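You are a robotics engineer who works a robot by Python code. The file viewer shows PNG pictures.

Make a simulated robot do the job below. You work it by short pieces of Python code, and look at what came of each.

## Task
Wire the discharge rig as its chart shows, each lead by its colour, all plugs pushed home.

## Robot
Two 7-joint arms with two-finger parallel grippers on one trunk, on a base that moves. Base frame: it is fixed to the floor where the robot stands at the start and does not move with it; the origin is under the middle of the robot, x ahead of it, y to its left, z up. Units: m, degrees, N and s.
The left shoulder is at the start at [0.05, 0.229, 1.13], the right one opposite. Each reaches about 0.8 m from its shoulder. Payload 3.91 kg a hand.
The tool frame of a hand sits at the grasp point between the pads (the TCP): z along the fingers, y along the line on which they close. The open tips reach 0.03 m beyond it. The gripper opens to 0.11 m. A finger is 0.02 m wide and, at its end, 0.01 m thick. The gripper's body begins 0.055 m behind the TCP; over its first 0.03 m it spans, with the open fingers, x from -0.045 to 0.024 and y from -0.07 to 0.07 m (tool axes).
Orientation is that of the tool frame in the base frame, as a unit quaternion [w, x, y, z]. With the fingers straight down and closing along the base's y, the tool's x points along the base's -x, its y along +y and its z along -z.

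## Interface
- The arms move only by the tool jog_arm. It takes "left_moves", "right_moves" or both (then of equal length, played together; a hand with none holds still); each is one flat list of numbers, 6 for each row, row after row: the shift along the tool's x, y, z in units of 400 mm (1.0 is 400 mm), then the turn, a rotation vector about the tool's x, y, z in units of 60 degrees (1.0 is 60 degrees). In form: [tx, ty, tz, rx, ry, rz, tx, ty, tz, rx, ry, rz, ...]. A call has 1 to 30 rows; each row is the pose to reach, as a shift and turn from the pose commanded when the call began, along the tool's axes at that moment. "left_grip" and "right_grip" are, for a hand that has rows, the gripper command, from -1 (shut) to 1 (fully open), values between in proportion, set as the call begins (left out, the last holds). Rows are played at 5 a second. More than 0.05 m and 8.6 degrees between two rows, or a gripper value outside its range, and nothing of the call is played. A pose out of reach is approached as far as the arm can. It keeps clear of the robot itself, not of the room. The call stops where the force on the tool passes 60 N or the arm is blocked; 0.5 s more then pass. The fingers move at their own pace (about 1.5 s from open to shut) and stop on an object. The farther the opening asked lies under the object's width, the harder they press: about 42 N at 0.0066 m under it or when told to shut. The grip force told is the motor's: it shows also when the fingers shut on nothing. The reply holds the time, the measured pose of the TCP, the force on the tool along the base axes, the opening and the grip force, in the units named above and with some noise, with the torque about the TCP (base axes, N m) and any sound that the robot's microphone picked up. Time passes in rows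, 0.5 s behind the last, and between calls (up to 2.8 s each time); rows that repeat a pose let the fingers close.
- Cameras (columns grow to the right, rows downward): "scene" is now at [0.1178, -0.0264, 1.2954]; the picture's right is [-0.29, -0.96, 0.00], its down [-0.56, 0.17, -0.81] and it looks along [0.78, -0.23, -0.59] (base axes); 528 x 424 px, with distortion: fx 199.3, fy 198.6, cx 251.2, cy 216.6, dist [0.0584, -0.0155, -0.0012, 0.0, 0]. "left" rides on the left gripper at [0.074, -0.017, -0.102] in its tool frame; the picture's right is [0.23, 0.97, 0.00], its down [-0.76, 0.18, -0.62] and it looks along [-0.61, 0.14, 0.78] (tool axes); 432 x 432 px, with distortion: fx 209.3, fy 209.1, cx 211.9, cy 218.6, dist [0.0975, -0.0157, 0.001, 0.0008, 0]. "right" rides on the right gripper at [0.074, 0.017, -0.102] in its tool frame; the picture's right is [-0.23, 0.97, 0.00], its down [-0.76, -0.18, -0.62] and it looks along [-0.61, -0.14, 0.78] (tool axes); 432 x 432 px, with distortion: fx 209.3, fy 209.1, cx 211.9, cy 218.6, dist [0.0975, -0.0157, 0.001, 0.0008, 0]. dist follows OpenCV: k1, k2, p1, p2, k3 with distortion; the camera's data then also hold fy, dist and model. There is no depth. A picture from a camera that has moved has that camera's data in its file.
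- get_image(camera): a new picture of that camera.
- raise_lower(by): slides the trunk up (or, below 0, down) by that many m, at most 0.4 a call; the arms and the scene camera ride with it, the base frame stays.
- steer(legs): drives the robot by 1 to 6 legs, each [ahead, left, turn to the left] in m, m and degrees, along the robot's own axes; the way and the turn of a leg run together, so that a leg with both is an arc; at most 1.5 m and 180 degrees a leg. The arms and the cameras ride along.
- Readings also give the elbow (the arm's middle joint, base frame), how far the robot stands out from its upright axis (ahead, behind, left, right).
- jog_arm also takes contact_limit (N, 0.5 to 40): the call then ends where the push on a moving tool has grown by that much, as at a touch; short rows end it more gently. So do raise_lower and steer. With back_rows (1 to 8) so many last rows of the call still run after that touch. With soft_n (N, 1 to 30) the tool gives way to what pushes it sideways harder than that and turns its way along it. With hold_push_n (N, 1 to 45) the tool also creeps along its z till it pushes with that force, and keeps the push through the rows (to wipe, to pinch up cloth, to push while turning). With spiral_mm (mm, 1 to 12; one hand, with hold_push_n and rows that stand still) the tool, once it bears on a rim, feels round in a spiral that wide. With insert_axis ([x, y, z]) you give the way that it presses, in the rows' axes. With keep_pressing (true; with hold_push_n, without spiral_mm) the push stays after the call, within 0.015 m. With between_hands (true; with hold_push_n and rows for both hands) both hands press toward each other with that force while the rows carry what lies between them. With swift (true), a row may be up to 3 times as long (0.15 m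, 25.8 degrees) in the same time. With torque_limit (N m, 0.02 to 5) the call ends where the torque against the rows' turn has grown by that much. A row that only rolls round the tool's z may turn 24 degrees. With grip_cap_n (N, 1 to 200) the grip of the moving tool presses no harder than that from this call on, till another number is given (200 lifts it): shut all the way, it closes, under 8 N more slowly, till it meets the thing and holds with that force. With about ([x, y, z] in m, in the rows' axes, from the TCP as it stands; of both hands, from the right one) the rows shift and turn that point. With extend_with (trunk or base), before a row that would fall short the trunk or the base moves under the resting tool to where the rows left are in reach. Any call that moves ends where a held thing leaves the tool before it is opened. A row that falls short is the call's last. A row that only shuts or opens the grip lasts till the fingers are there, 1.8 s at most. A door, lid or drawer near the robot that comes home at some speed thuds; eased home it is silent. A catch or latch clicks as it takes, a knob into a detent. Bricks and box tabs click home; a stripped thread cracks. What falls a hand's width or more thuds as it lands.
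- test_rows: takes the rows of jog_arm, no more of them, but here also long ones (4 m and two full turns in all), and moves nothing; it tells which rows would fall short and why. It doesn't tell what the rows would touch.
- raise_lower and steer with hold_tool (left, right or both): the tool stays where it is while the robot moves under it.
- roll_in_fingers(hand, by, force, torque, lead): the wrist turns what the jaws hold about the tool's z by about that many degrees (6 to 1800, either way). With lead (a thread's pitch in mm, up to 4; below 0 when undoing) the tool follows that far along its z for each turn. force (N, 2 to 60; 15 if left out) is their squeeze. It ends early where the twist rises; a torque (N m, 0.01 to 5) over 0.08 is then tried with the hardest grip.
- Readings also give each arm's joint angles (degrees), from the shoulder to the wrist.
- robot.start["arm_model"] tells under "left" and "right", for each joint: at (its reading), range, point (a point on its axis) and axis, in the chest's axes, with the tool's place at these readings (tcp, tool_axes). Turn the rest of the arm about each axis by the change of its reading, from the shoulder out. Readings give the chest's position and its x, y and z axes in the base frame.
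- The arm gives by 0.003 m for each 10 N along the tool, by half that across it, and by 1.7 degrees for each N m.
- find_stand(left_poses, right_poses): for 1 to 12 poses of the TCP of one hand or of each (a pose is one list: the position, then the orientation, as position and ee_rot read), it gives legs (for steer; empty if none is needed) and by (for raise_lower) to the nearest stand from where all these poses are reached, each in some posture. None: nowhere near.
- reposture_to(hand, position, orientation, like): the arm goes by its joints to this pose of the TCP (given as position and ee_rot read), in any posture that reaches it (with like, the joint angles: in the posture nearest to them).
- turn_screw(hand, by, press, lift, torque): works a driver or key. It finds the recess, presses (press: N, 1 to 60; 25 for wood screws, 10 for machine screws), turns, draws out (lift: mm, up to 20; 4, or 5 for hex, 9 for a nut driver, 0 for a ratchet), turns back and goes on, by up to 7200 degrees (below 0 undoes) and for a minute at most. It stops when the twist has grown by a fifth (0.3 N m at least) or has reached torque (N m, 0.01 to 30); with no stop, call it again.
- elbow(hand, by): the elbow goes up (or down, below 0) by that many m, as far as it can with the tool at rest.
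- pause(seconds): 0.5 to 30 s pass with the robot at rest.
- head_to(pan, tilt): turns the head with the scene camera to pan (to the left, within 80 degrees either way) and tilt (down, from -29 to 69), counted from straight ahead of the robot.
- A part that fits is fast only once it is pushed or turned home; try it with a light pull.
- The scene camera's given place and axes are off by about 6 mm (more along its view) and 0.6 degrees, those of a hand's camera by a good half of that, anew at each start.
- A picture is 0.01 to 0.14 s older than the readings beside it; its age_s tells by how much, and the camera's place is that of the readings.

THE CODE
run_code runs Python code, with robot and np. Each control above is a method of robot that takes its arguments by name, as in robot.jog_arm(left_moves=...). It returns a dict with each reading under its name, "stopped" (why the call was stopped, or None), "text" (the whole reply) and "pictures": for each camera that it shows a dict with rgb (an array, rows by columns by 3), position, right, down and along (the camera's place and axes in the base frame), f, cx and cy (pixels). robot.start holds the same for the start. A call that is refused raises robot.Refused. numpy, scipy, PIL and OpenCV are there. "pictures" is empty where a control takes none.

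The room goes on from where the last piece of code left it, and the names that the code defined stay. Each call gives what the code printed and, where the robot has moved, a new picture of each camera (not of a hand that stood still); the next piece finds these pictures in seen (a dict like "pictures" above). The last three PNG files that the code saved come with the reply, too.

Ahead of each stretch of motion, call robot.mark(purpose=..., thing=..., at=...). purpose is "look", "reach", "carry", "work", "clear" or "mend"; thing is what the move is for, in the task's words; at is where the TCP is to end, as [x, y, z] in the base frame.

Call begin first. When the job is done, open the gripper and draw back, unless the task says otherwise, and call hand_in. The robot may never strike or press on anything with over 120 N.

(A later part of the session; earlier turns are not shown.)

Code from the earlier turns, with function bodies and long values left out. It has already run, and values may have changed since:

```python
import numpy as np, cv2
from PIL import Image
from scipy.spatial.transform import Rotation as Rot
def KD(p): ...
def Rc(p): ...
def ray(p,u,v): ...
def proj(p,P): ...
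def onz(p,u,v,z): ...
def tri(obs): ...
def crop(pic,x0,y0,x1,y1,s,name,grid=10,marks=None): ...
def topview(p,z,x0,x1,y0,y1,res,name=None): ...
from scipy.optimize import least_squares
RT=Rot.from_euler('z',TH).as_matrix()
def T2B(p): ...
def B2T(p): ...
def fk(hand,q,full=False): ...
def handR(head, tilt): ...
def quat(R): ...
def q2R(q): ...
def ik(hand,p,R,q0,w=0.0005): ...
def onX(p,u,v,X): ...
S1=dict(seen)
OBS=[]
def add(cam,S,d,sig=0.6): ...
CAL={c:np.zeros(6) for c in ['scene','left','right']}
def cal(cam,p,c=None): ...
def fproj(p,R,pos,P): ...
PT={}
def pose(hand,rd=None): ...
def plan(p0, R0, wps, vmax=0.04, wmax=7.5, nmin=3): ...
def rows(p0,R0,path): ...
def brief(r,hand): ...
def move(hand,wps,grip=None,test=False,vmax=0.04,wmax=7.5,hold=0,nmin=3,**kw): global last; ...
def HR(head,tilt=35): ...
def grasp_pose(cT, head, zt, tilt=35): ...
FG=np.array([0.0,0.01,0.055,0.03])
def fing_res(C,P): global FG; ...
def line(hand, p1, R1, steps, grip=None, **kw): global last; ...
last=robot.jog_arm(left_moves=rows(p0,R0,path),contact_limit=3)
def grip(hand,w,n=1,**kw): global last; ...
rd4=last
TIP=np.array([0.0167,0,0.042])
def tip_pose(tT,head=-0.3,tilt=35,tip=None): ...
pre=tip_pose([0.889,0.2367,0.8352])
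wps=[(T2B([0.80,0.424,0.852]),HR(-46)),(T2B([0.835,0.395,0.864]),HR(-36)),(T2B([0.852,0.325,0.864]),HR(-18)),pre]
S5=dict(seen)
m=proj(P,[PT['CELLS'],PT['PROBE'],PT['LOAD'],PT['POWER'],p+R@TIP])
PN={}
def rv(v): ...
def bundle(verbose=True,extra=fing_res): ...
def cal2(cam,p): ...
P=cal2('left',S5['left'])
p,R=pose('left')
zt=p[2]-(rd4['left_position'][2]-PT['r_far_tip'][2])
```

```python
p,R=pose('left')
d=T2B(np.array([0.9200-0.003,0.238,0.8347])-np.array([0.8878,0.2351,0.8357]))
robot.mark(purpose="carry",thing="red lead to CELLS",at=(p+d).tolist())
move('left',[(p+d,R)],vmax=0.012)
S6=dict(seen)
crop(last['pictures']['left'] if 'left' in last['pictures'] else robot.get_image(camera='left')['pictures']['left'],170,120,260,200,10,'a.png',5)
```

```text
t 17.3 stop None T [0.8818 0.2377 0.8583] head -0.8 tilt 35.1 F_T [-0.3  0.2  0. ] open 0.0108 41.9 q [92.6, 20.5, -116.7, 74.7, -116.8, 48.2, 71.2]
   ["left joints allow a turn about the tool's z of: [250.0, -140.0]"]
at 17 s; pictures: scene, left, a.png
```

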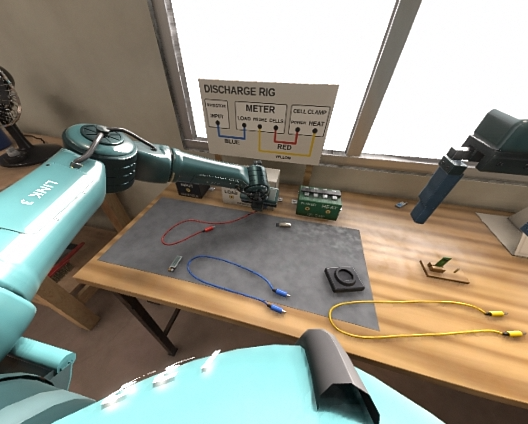

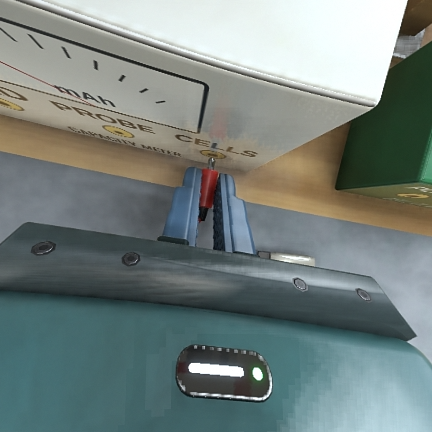

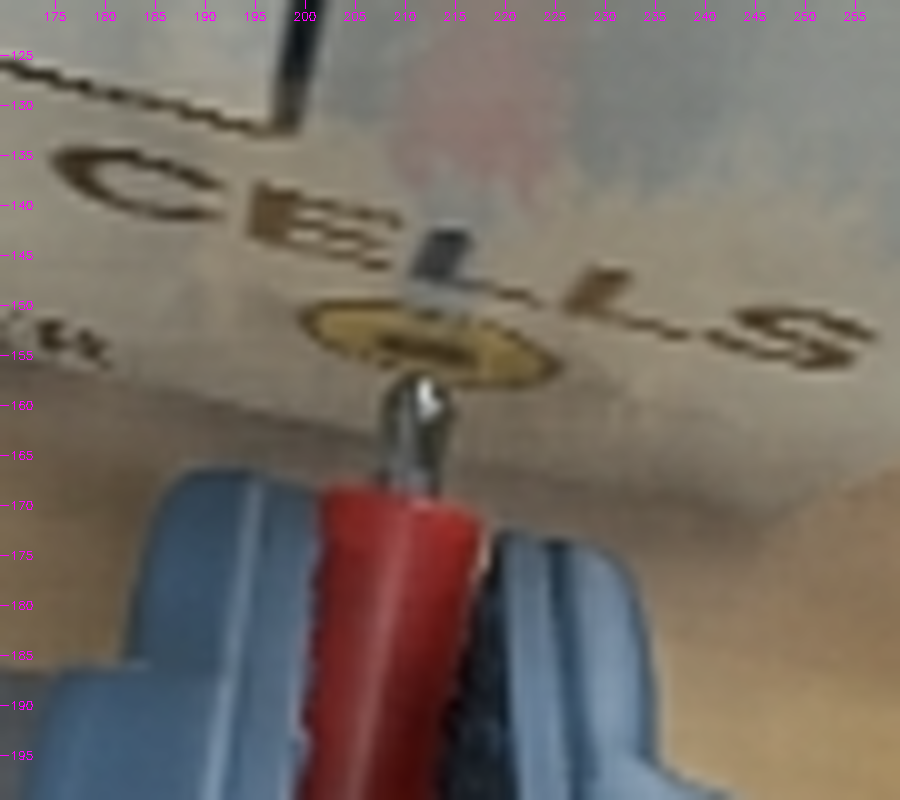

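```python
S6=dict(seen);rd6=last
def press(hand,force=18,spiral=4,n=10,tilt=35):
    global last
    t=np.radians(tilt);p0,R0=pose(hand)
    last=robot.jog_arm(**{hand+'_moves':[0.0]*6*n},hold_push_n=force,spiral_mm=spiral,insert_axis=[float(np.cos(t)),0,float(np.sin(t))]);brief(last,hand)
    print('went',np.round(B2T(pose(hand)[0]-p0)*1000,1));return last
p,R=pose('left')
robot.mark(purpose="work",thing="red plug into CELLS",at=(p+T2B([0.012,0,0])).tolist())
press('left')
crop(robot.get_image(camera='left')['pictures']['left'],170,130,260,230,9,'a.png',5)
```

```text
t 20.8 stop stopped in row 10 (left hand): it sank and bears again, or is held from two sides; the commanded pose is now the measured one T [0.8952 0.2383 0.8597] head -0.5 tilt 32.4 F_T [-3.1  1.   2. ] open 0.0108 42.3 q [91.8, 18.5, -114.9, 68.4, -109.9, 49.2, 63.3]
   ["left joints allow a turn about the tool's z of: [240.0, -120.0]", 'the left tool went since the first touch: [0.0074, -0.0029, 0.0015]', 'heard: snap', 'stopped in row 10 (left hand): it sank and bears again, or is held from two sides; the commanded pose is now the measured one']
went [13.4  0.7  1.4]
at 21 s; pictures: scene, left, a.png
```

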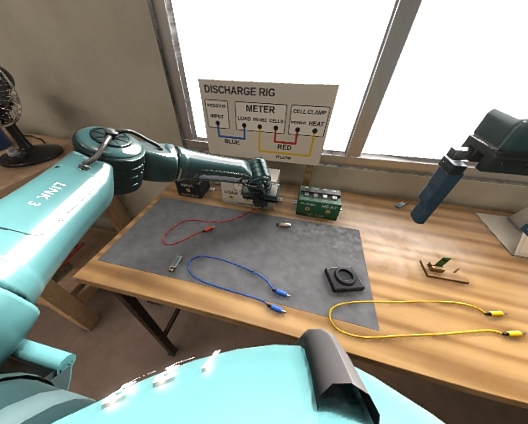

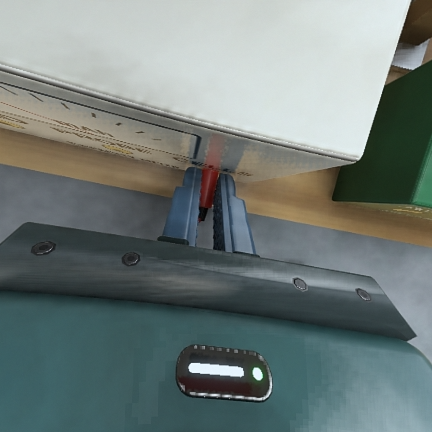

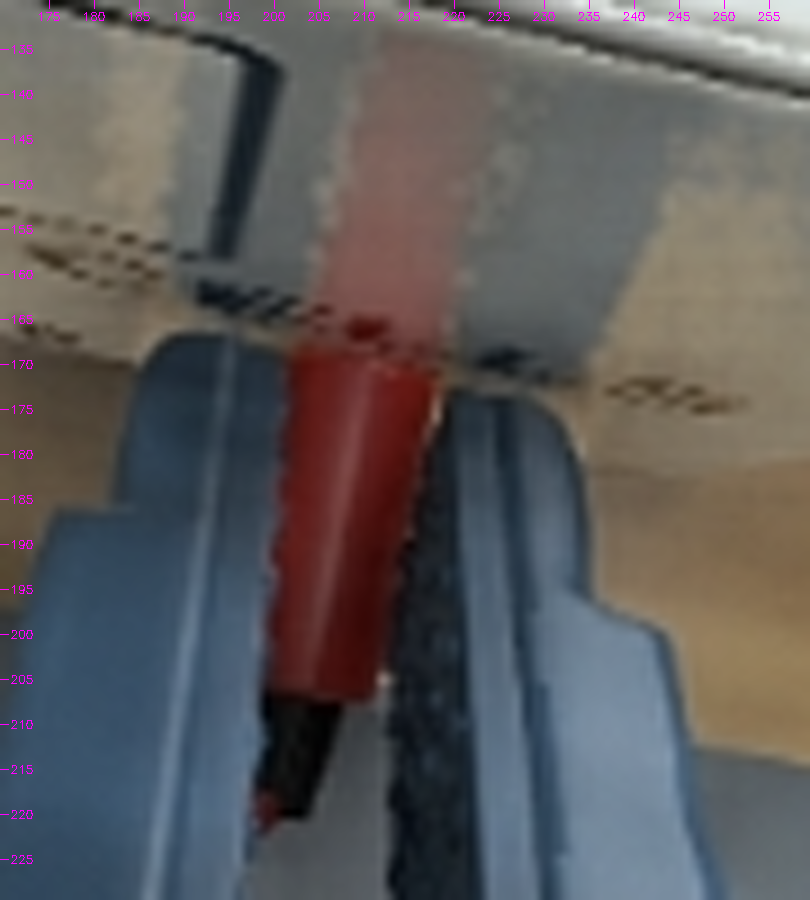

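```python
def pull(hand,dist=0.0016,lim=6):
    global last
    p0,R0=pose(hand);f=T2B([1,0,0])
    path=[(p0-f*dist*t,R0) for t in (0.4,0.8,1,1,1)]
    last=robot.jog_arm(**{hand+'_moves':rows(p0,R0,path)},contact_limit=lim);brief(last,hand)
    print('went',np.round(B2T(pose(hand)[0]-p0)*1000,1));return last
robot.mark(purpose="work",thing="red plug in CELLS, light pull",at=pose('left')[0].tolist())
pull('left')
crop(robot.get_image(camera='left')['pictures']['left'],170,130,260,230,9,'a.png',5)
crop(robot.get_image(camera='scene')['pictures']['scene'],150,190,310,280,8,'b.png',10)
```

```text
t 21.9 stop None T [0.895  0.2382 0.8596] head -0.4 tilt 32.7 F_T [-0.   2.1  3.1] open 0.0108 41.5 q [91.8, 18.4, -115.0, 68.7, -110.7, 49.2, 64.2]
   ["left joints allow a turn about the tool's z of: [240.0, -140.0]"]
went [-0.2 -0.2 -0.1]
at 22 s; pictures: scene, a.png, b.png
```

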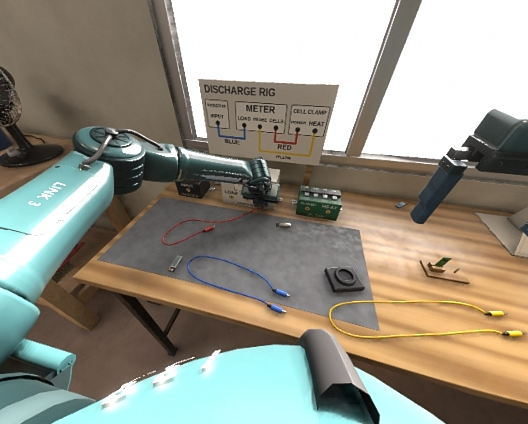

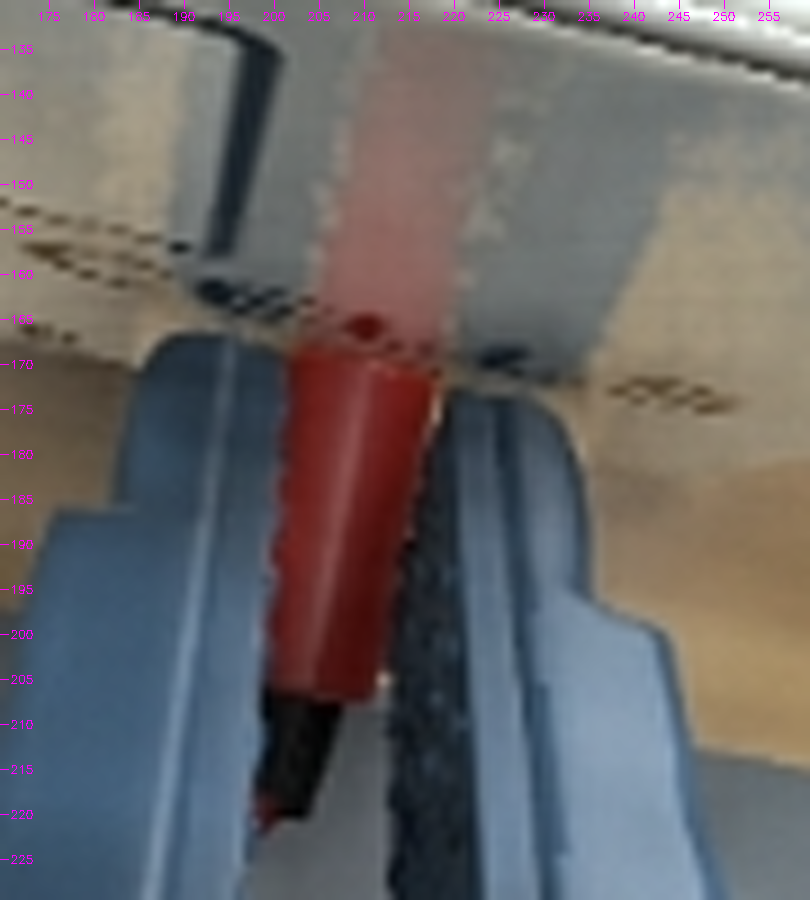

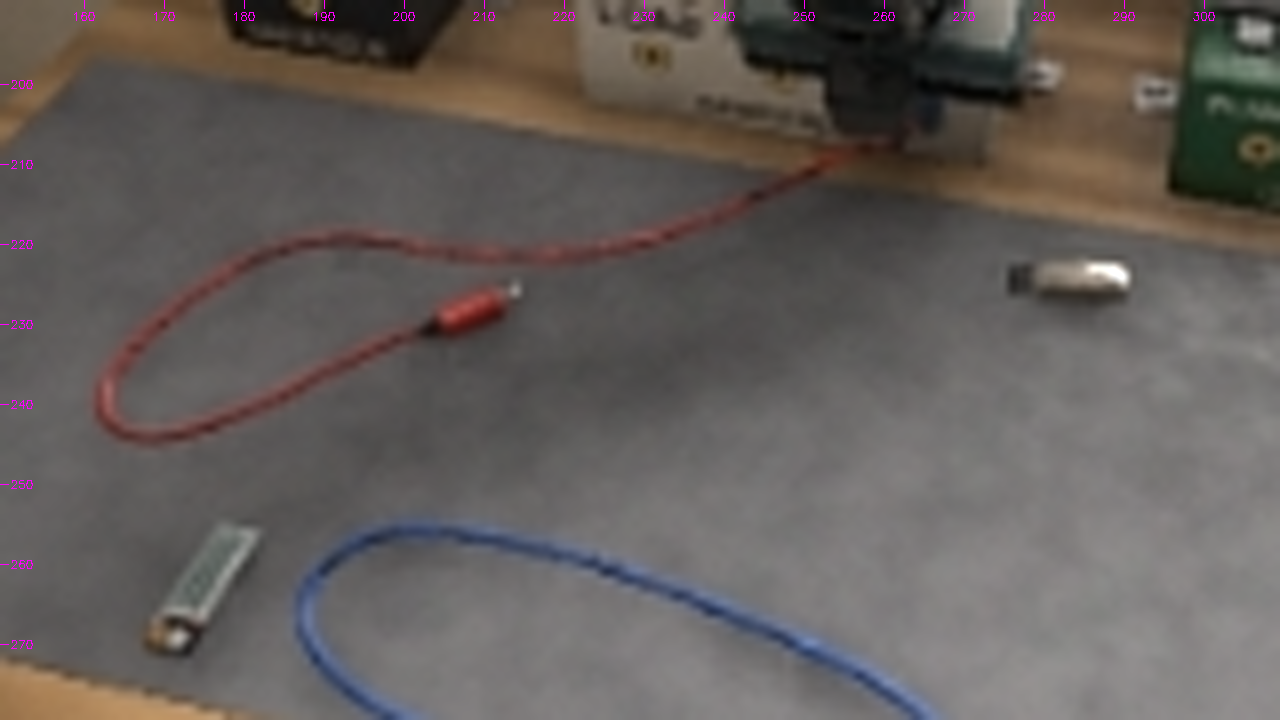

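```python
pull('left',0.0028,4)
```

```text
t 23.1 stop stopped in row 3 (left hand): the force on the tool changed by as much as was asked; the commanded pose now lies on the row's line, as far along as the tool got T [0.8951 0.2383 0.8596] head -0.3 tilt 32.5 F_T [0.9 0.5 0.7] open 0.0108 41.6 q [91.8, 18.6, -114.9, 68.7, -110.4, 49.1, 63.8]
   ["left joints allow a turn about the tool's z of: [240.0, -120.0]", "stopped in row 3 (left hand): the force on the tool changed by as much as was asked; the commanded pose now lies on the row's line, as far along as the tool got"]
went [0.1 0.1 0. ]
at 23 s; pictures: scene
```

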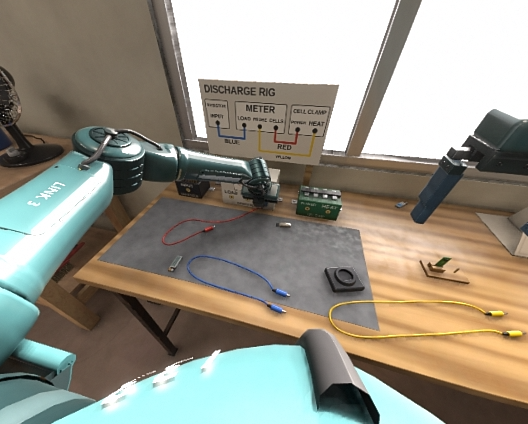

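```python
def grasp_pose(cT,head,zax,tilt=35,f0=0.0172,depth=0.0052):
    R=HR(head,tilt);f=np.array([np.cos(np.radians(head)),np.sin(np.radians(head)),0])
    p=np.array([cT[0],cT[1],zax-depth+0.0303])-f*f0
    return T2B(p),R
def release_and(hand,wps,w=0.030,vmax=0.04,test=False,up=0.035,back=0.012):
    global last
    p0,R0=pose(hand)
    path=[(p0,R0)]*3+plan(p0,R0,[(p0+T2B([-back,0,up]),R0)]+wps,vmax)
    a={hand+'_moves':rows(p0,R0,path)}
    if test: print(len(path),robot.test_rows(**a)['text']);return
    last=robot.jog_arm(**a,**{hand+'_grip':float(w/0.055-1)});brief(last,hand);return last
HOME={'CELLS':pose('left')}
gp,gR=grasp_pose([0.7682,0.3928],-46.5,0.8068)
wps=[(T2B([0.83,0.30,0.905]),HR(-18)),(gp+[0,0,0.04],gR)]
release_and('left',wps,test=True)
robot.mark(purpose="reach",thing="red lead, second plug",at=gp.tolist())
release_and('left',wps)
```

```text
13 every row is in reach
t 26.4 stop None T [0.7561 0.4048 0.8732] head -46.4 tilt 34.8 F_T [ 0.7  0.6 -0.3] open 0.03 0.1 q [95.4, 64.8, -115.2, 98.7, -77.9, 36.1, -21.5]
   ["left joints allow a turn about the tool's z of: [150.0, -200.0]"]
at 26 s; pictures: scene, left
```

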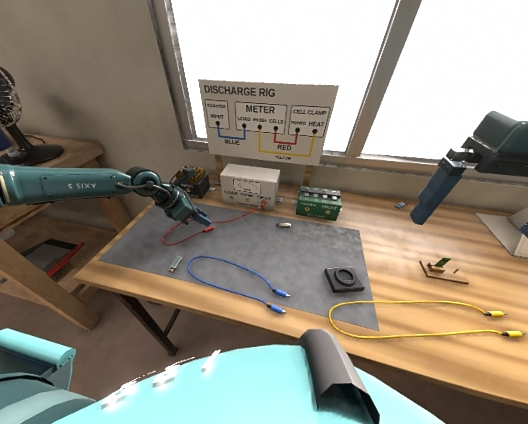

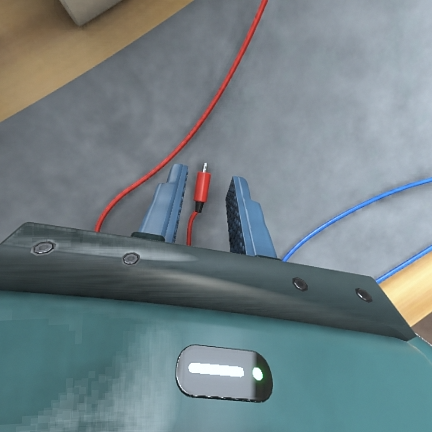

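```python
S7=dict(seen)
def plug_meas(hand,S,col,zax,guess,show='a.png',rad=0.035):
    # body of a lying plug from its colour, in a rectified top view; returns middle (bench frame), heading, length, width
    P=cal2(hand,S[hand]);res=0.00025;n=int(rad/res)
    xs=guess[0]+(n-np.arange(2*n))*res;ys=guess[1]+(n-np.arange(2*n))*res
    X,Y=np.meshgrid(xs,ys,indexing='ij');W=np.stack([X,Y,np.full_like(X,zax)],-1).reshape(-1,3)@RT.T
    uv=proj(P,W).reshape(X.shape+(2,)).astype(np.float32)
    im=cv2.remap(P['rgb'],uv[...,0],uv[...,1],cv2.INTER_CUBIC);f=im.astype(float);r,g,b=f[...,0],f[...,1],f[...,2]
    m={'red':(r-(g+b)/2)>35,'blue':((b-r)>75)&(b-g>38),'yellow':((g-b)>0.48*g)&(r-g<0.22*r)&(g>90)}[col].astype(np.uint8)
    m=cv2.morphologyEx(m,cv2.MORPH_CLOSE,np.ones((7,7),np.uint8));m=cv2.morphologyEx(m,cv2.MORPH_OPEN,cv2.getStructuringElement(cv2.MORPH_ELLIPSE,(23,23)))
    k,lab,st,ce=cv2.connectedComponentsWithStats(m);i=1+np.argmin(np.linalg.norm(ce[1:]-n,axis=1))
    q=np.stack([X[lab==i],Y[lab==i]],1);c=q.mean(0);w,v=np.linalg.eigh(np.cov(q.T));d=v[:,1]
    x=B2T(pose(hand)[1][:,0])[:2];d=d if d@x>0 else -d
    L=np.ptp((q-c)@d);Wd=np.ptp((q-c)@v[:,0]);hd=np.degrees(np.arctan2(d[1],d[0]))
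    im2=cv2.resize(im,None,fx=3,fy=3,interpolation=cv2.INTER_CUBIC)
    cs,_=cv2.findContours(cv2.resize((lab==i).astype(np.uint8),None,fx=3,fy=3,interpolation=cv2.INTER_NEAREST),cv2.RETR_EXTERNAL,cv2.CHAIN_APPROX_NONE);cv2.drawContours(im2,cs,-1,(0,255,0),1)
    px=lambda t:(int(((guess[1]-t[1])/res+n+.5)*3),int(((guess[0]-t[0])/res+n+.5)*3))
    e=np.array([-d[1],d[0]])
    for sgn in(-1,1):
        o=c-d*0.0172;quad=[o+d*a+e*sgn*b for a,b in((0.005,0.015),(0.0254,0.015),(0.0254,0.025),(0.005,0.025))]
        cv2.polylines(im2,[np.array([px(t) for t in quad])],True,(255,0,255),1)
    if show: Image.fromarray(im2).save(show)
    print('centre',c,'head %.1f L %.4f W %.4f'%(hd,L,Wd));return c,hd
c,hd=plug_meas('left',S7,'red',0.8068,[0.7682,0.3928],rad=0.04)
```

```text
centre [0.7705 0.3931] head -45.4 L 0.0280 W 0.0128
at 26 s; pictures: a.png
```

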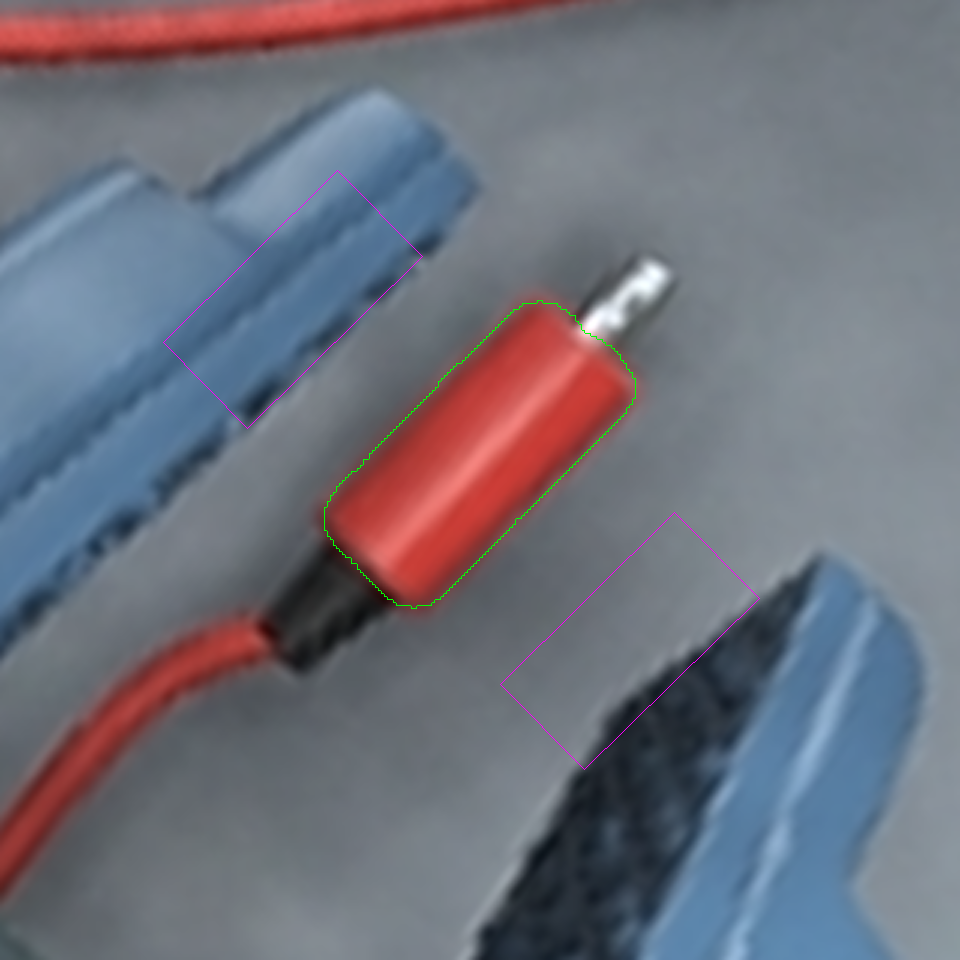

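```python
gp,gR=grasp_pose(c,hd,0.8063)
robot.mark(purpose="reach",thing="red lead, second plug",at=gp.tolist())
move('left',[(gp,gR)],vmax=0.012);print(B2T(gp))
assert abs(last['left_wrist_force'][2])<4
grip('left',0.0)
crop(robot.get_image(camera='left')['pictures']['left'],175,140,245,230,10,'a.png',5)
```

```text
t 27.9 stop None T [0.7579 0.4055 0.8301] head -45.3 tilt 35.1 F_T [ 0.7 -1.2 -0.1] open 0.03 0.1 q [89.3, 62.6, -115.7, 95.4, -78.4, 30.2, -22.6]
   ["left joints allow a turn about the tool's z of: [150.0, -210.0]"]
[0.7585 0.4053 0.8314]
t 28.7 stop None T [0.758  0.4071 0.8306] head -45.5 tilt 34.9 F_T [ 0.2  0.1 -0.1] open 0.0109 42.2 q [89.5, 62.4, -115.8, 95.4, -78.8, 30.4, -22.2]
   ["left joints allow a turn about the tool's z of: [150.0, -210.0]"]
at 29 s; pictures: scene, left, a.png
```

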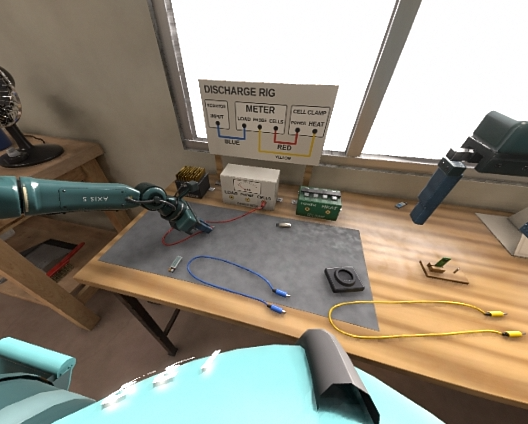

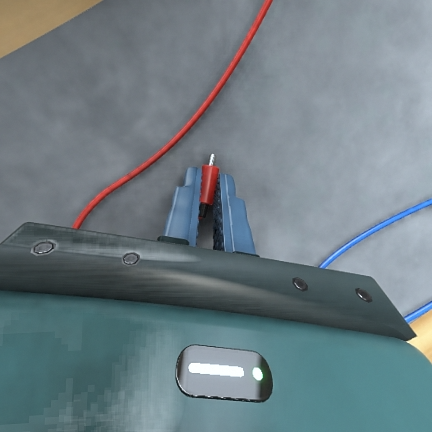

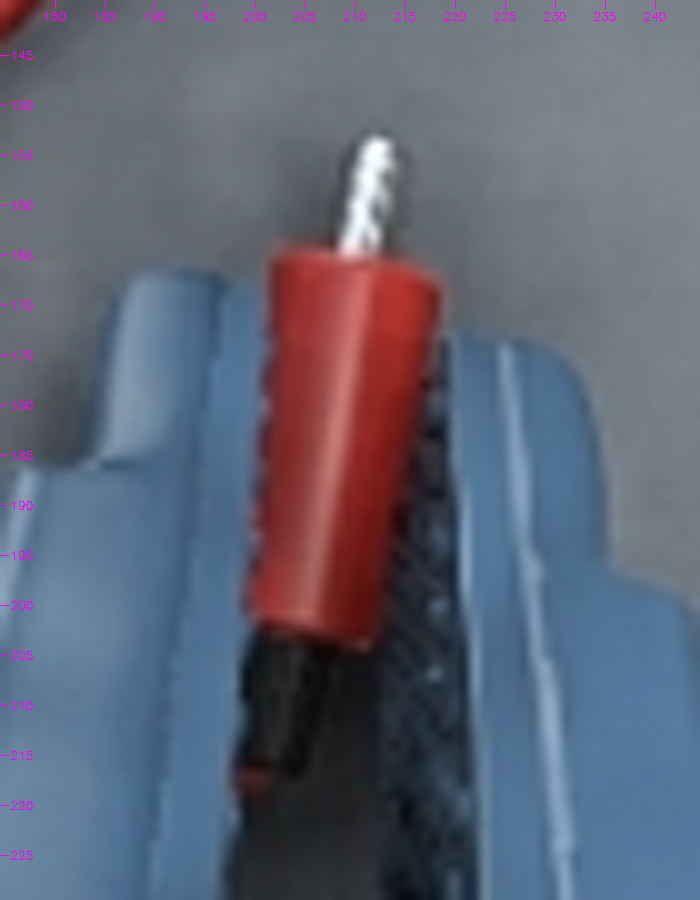

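```python
pre=(T2B([0.9186-0.038-0.009,0.0832,0.8578]),HR(-0.4))
wps=[(T2B([0.762,0.392,0.858]),HR(-44)),(T2B([0.765,0.22,0.868]),HR(-25)),(T2B([0.785,0.095,0.866]),HR(-6)),pre]
move('left',wps,test=True,vmax=0.03)
```

```text
16 every row is in reach
at 29 s; pictures: scene
```

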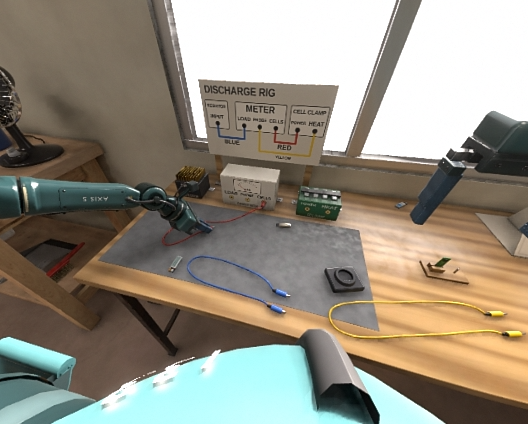

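```python
robot.mark(purpose="carry",thing="red lead to POWER",at=pre[0].tolist())
move('left',wps,vmax=0.03);print(B2T(pre[0]))
S8={'left':robot.get_image(camera='left')['pictures']['left']}
m=proj(cal('left',S8['left']),[PT['POWER'],PT['HEAT']]);print(m)
crop(S8['left'],170,115,340,195,8,'a.png',5,m)
```

```text
t 32.4 stop None T [0.8707 0.0824 0.8596] head -0.1 tilt 35.0 F_T [-0.3 -0.2  0.2] open 0.0109 42.2 q [85.2, -1.5, -104.8, 57.8, -120.7, 59.9, 72.6]
   ["left joints allow a turn about the tool's z of: [250.0, -120.0]"]
[0.8716 0.0832 0.8578]
[[212.6685 144.0839]
 [300.4235 163.0805]]
at 32 s; pictures: scene, left, a.png
```

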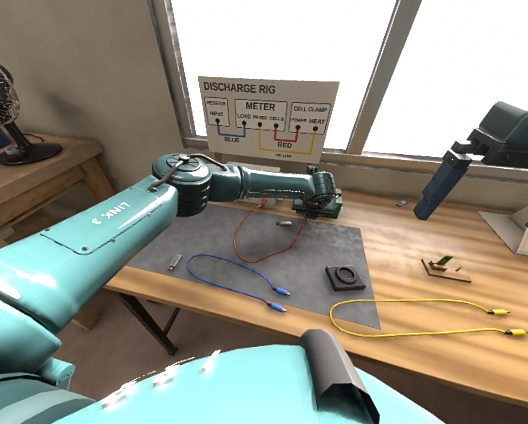

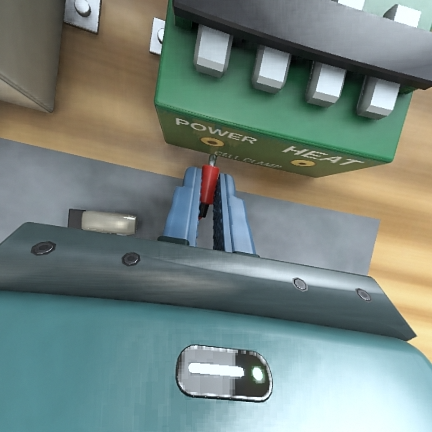

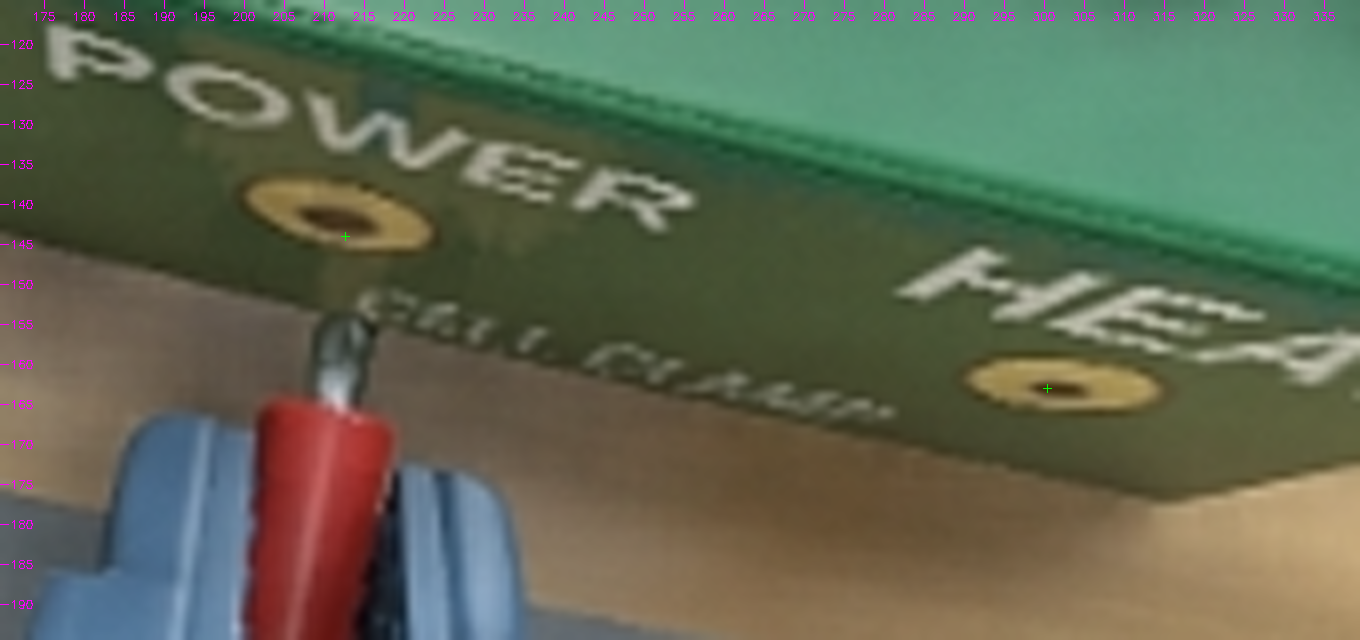

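```python
add('left',S8,{'POWER':(211.8,141.8),'HEAT':(302.3,163.0),'met_br':(52,112)},0.5)
bundle(['CELLS','LOAD','PROBE','POWER','HEAT','INPUT','met_br','b_near','b_far'])
P=cal2('left',S8['left']);p,R=pose('left');zt=p[2]-(0.8304-0.8068)
t=B2T(onz(P,212.7,153.3,zt));so=B2T(onz(P,211.8,141.8,zt));print(t,so,so-t)
```

```text
scene [-0.3  3.  -1.2] [-0.3   0.08  0.28]
left [3.2 1.6 0.5] [-0.15  0.03 -0.07]
right [-2.   1.3  3.3] [0.05 0.14 0.16]
CELLS [0.9205 0.238  0.8342] [1.5 1.  3.5]
HEAT [0.9185 0.0145 0.834 ] [0.9 1.3 2.5]
INPUT [0.9315 0.5455 0.8291] [25.4  6.8 15.3]
LOAD [0.9209 0.3611 0.8348] [0.7 0.7 1.8]
POWER [0.919  0.0836 0.8341] [0.8 0.8 2.1]
PROBE [0.9204 0.3001 0.8353] [1.7 0.8 3.4]
b_far [0.6048 0.1297 0.807 ] [1.3 1.  2.8]
b_near [0.5643 0.1355 0.807 ] [1.2 1.  2.8]
met_br [0.921  0.2018 0.7996] [0.8 0.6 2.2]
rms 0.3224066666289906 [('scene', 'met_br', array([-1.5,  0.6]))]
[0.     0.0099 0.056  0.03  ]
[0.911  0.0818 0.836 ] [0.9184 0.0838 0.836 ] [0.0074 0.0021 0.    ]
at 32 s; pictures: none, as the robot has not moved
```

```python
p,R=pose('left');d=T2B([0.005,0.0021,-0.0016])
robot.mark(purpose="work",thing="red plug into POWER",at=(p+d+T2B([0.012,0,0])).tolist())
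line('left',p+d,R,[0.5,1])
crop(robot.get_image(camera='left')['pictures']['left'],170,120,260,200,10,'a.png',5)
press('left')
crop(robot.get_image(camera='left')['pictures']['left'],170,130,260,230,9,'b.png',5)
```

```text
t 33.2 stop None T [0.877  0.0853 0.8573] head -0.4 tilt 35.2 F_T [-0.7  1.1 -1.4] open 0.0109 42.3 q [84.8, -1.9, -104.9, 56.1, -120.5, 59.2, 71.3]
   ["left joints allow a turn about the tool's z of: [250.0, -120.0]"]
t 38.8 stop stopped in row 10 (left hand): it sank and bears again, or is held from two sides; the commanded pose is now the measured one T [0.89   0.0839 0.8613] head -0.2 tilt 32.3 F_T [-3.4  1.1  3. ] open 0.011 42.1 q [84.2, -5.0, -102.5, 47.4, -115.4, 59.9, 63.2]
   ["left joints allow a turn about the tool's z of: [230.0, -130.0]", 'the left tool went since the first touch: [0.0095, -0.0034, 0.005]', 'heard: snap', 'stopped in row 10 (left hand): it sank and bears again, or is held from two sides; the commanded pose is now the measured one']
went [12.9 -1.4  4. ]
at 39 s; pictures: scene, left, a.png, b.png
```

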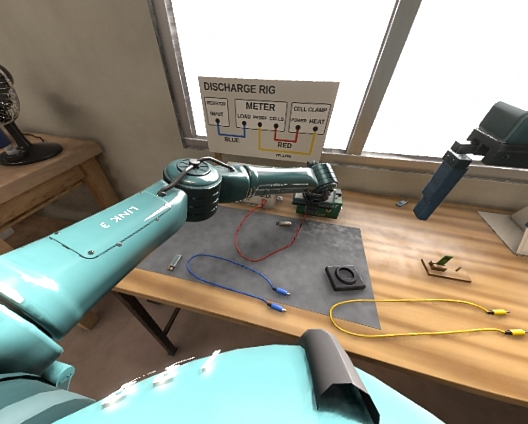

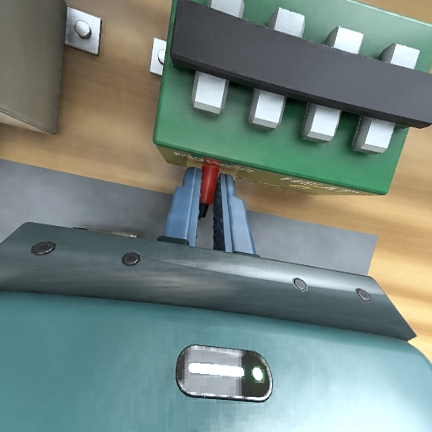

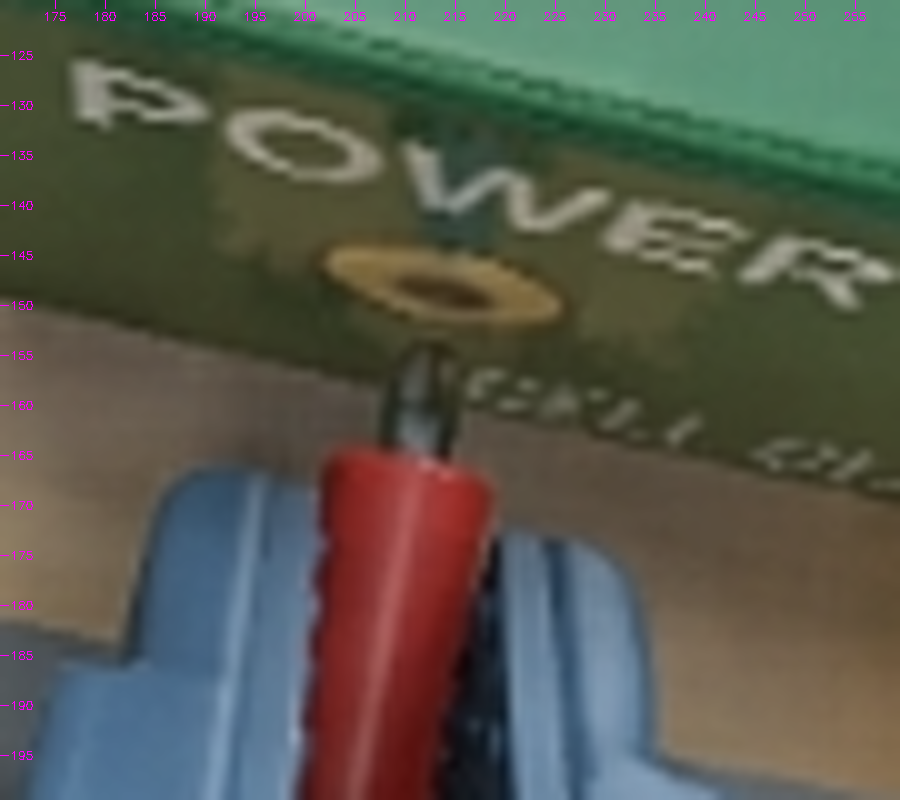

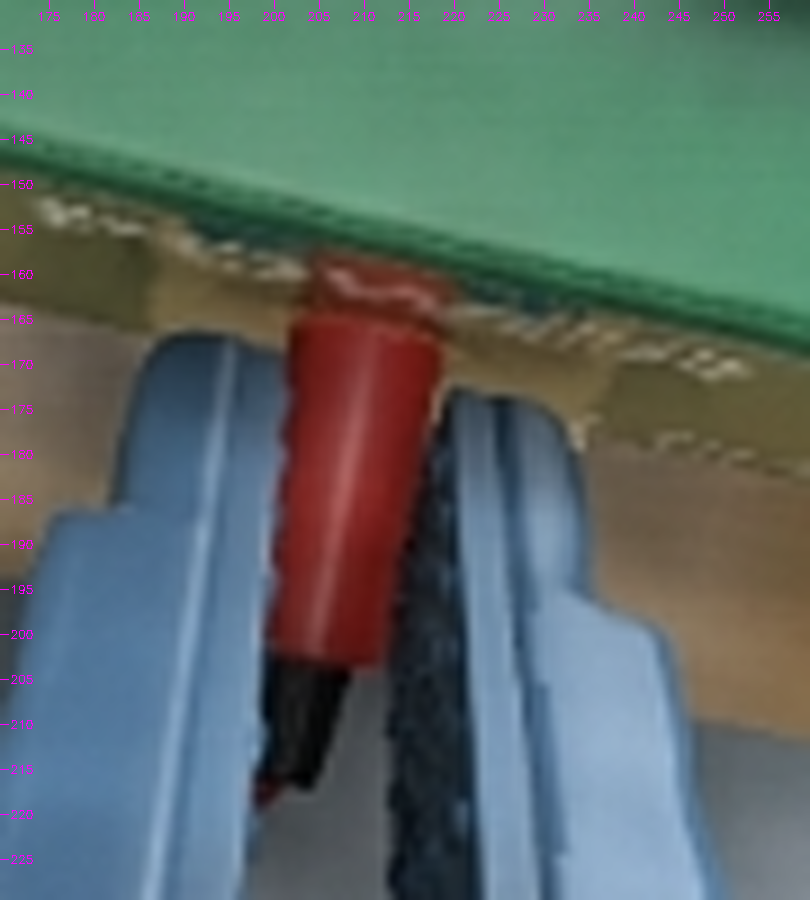

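```python
def pull(hand,net=3.5):
    global last
    p0,R0=pose(hand);f=T2B([1,0,0]);F0=-B2T(last[hand+'_wrist_force'])[0];lim=float(np.clip(net+max(F0,0),2,9));dist=lim/2.0*0.001+0.001
    path=[(p0-f*dist*t,R0) for t in (0.3,0.55,0.8,1,1)]
    last=robot.jog_arm(**{hand+'_moves':rows(p0,R0,path)},contact_limit=lim);brief(last,hand)
    print('went',np.round(B2T(pose(hand)[0]-p0)*1000,1));return last
robot.mark(purpose="work",thing="red plug in POWER, light pull",at=pose('left')[0].tolist())
pull('left')
HOME['POWER']=pose('left')
def topT(p,z,x0,x1,y0,y1,res,name):
    xs=np.arange(x1,x0,-res); ys=np.arange(y1,y0,-res)
    X,Y=np.meshgrid(xs,ys,indexing='ij'); W=np.stack([X,Y,np.full_like(X,z)],-1).reshape(-1,3)@RT.T
    uv=proj(p,W).reshape(X.shape+(2,)).astype(np.float32)
    im=cv2.remap(p['rgb'],uv[...,0],uv[...,1],cv2.INTER_CUBIC)
    for x in np.arange(np.ceil(x0*20)/20,x1,0.05):
        i=int((x1-x)/res); cv2.line(im,(0,i),(12,i),(255,0,255),1); cv2.putText(im,'%.2f'%x,(14,i+4),0,0.4,(255,0,255),1)
    for y in np.arange(np.ceil(y0*20)/20,y1,0.05):
        j=int((y1-y)/res); cv2.line(im,(j,0),(j,12),(255,0,255),1); cv2.putText(im,'%.2f'%y,(j-14,24),0,0.4,(255,0,255),1)
    Image.fromarray(im).save(name)
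def scene_top(name='a.png'):
    topT(cal('scene',robot.get_image(camera='scene')['pictures']['scene']),0.804,0.48,1.0,-0.45,0.68,0.0008,name)
scene_top()
topT(cal('scene',S1['scene']),0.804,0.48,1.0,-0.45,0.68,0.0008,'b.png')
```

```text
t 40.3 stop stopped in row 5 (left hand): the force on the tool changed by as much as was asked; the commanded pose now lies on the row's line, as far along as the tool got T [0.8897 0.0838 0.861 ] head -0.2 tilt 32.8 F_T [0.4 0.  0.7] open 0.011 41.8 q [84.3, -4.6, -102.8, 48.4, -116.3, 59.7, 64.3]
   ["left joints allow a turn about the tool's z of: [240.0, -110.0]", "stopped in row 5 (left hand): the force on the tool changed by as much as was asked; the commanded pose now lies on the row's line, as far along as the tool got"]
went [-0.3 -0.1 -0.3]
at 40 s; pictures: scene, a.png, b.png
```

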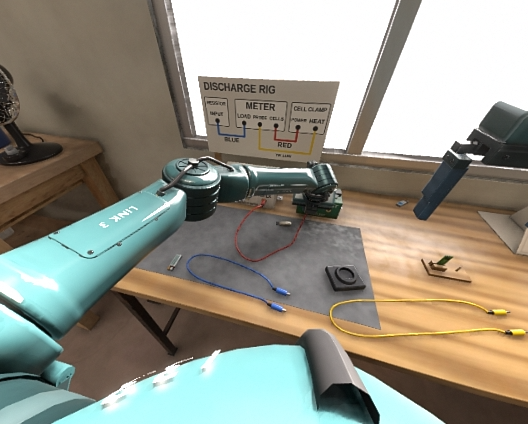

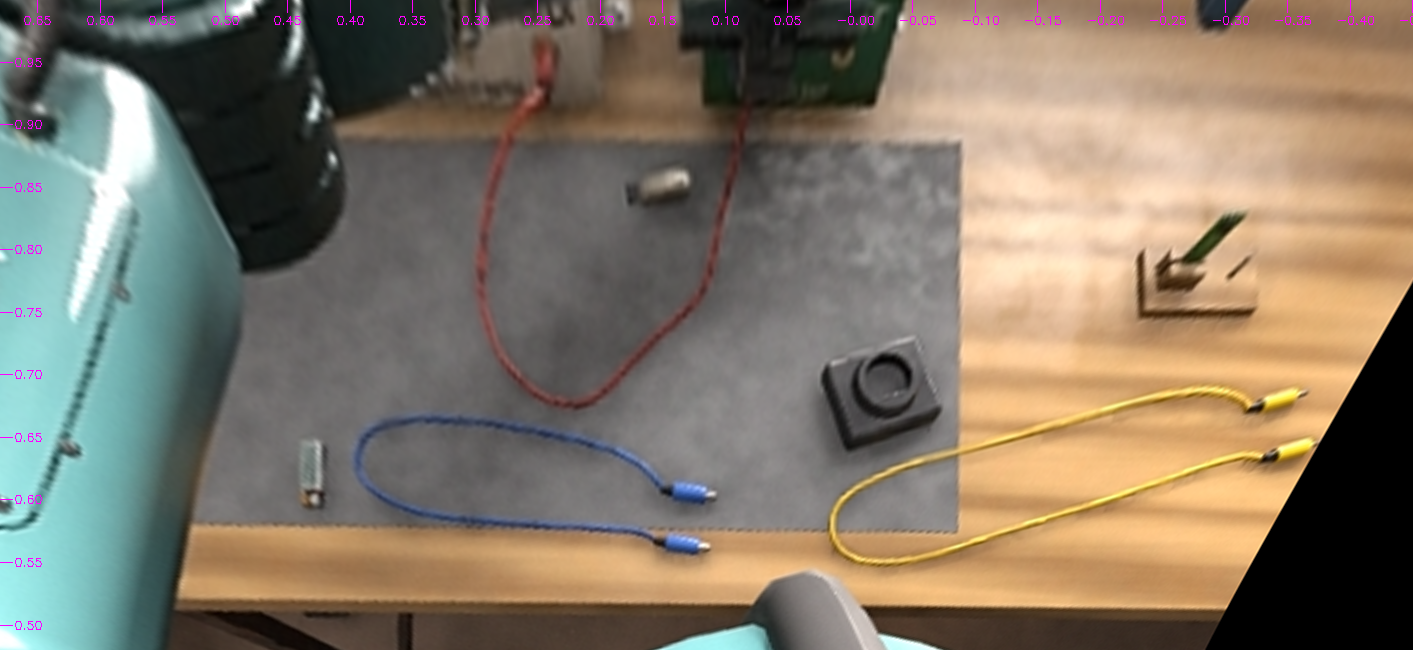

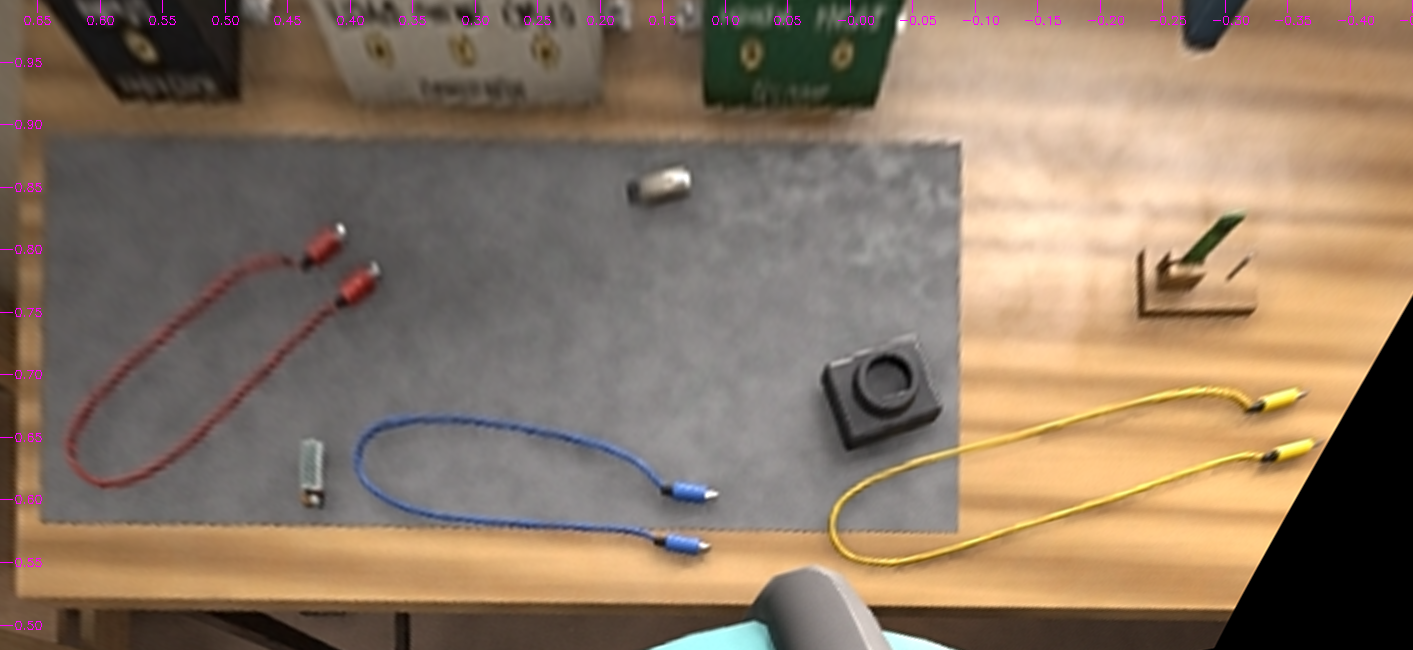

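```python
gp,gR=grasp_pose([0.6048,0.1297],-96,0.8063)
wps=[(T2B([0.78,0.10,0.91]),HR(-30)),(gp+[0,0,0.04],gR)]
release_and('left',wps,test=True)
```

```text
19 every row is in reach
at 40 s; pictures: scene
```

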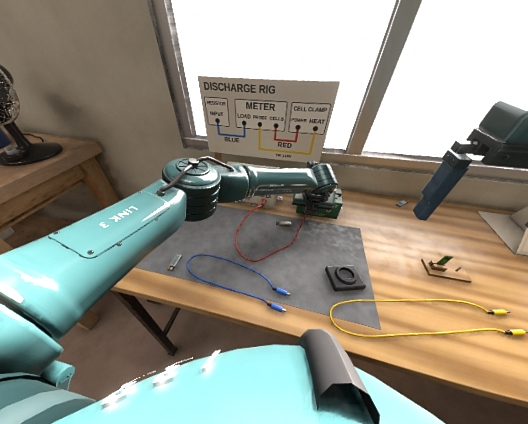

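```python
robot.mark(purpose="reach",thing="blue lead, first plug",at=gp.tolist())
release_and('left',wps)
S9={'left':robot.get_image(camera='left')['pictures']['left']}
c,hd=plug_meas('left',S9,'blue',0.8068,[0.6048,0.1297],rad=0.045)
```

```text
t 44.8 stop None T [0.6074 0.1465 0.8714] head -96.1 tilt 35.2 F_T [-0.6 -0.3  0.1] open 0.0299 0.0 q [87.7, 39.9, -106.3, 116.3, -83.9, 42.2, -27.1]
   ["left joints allow a turn about the tool's z of: [140.0, -250.0]"]
centre [0.6046 0.1291] head -98.3 L 0.0272 W 0.0124
at 45 s; pictures: scene, left, a.png
```

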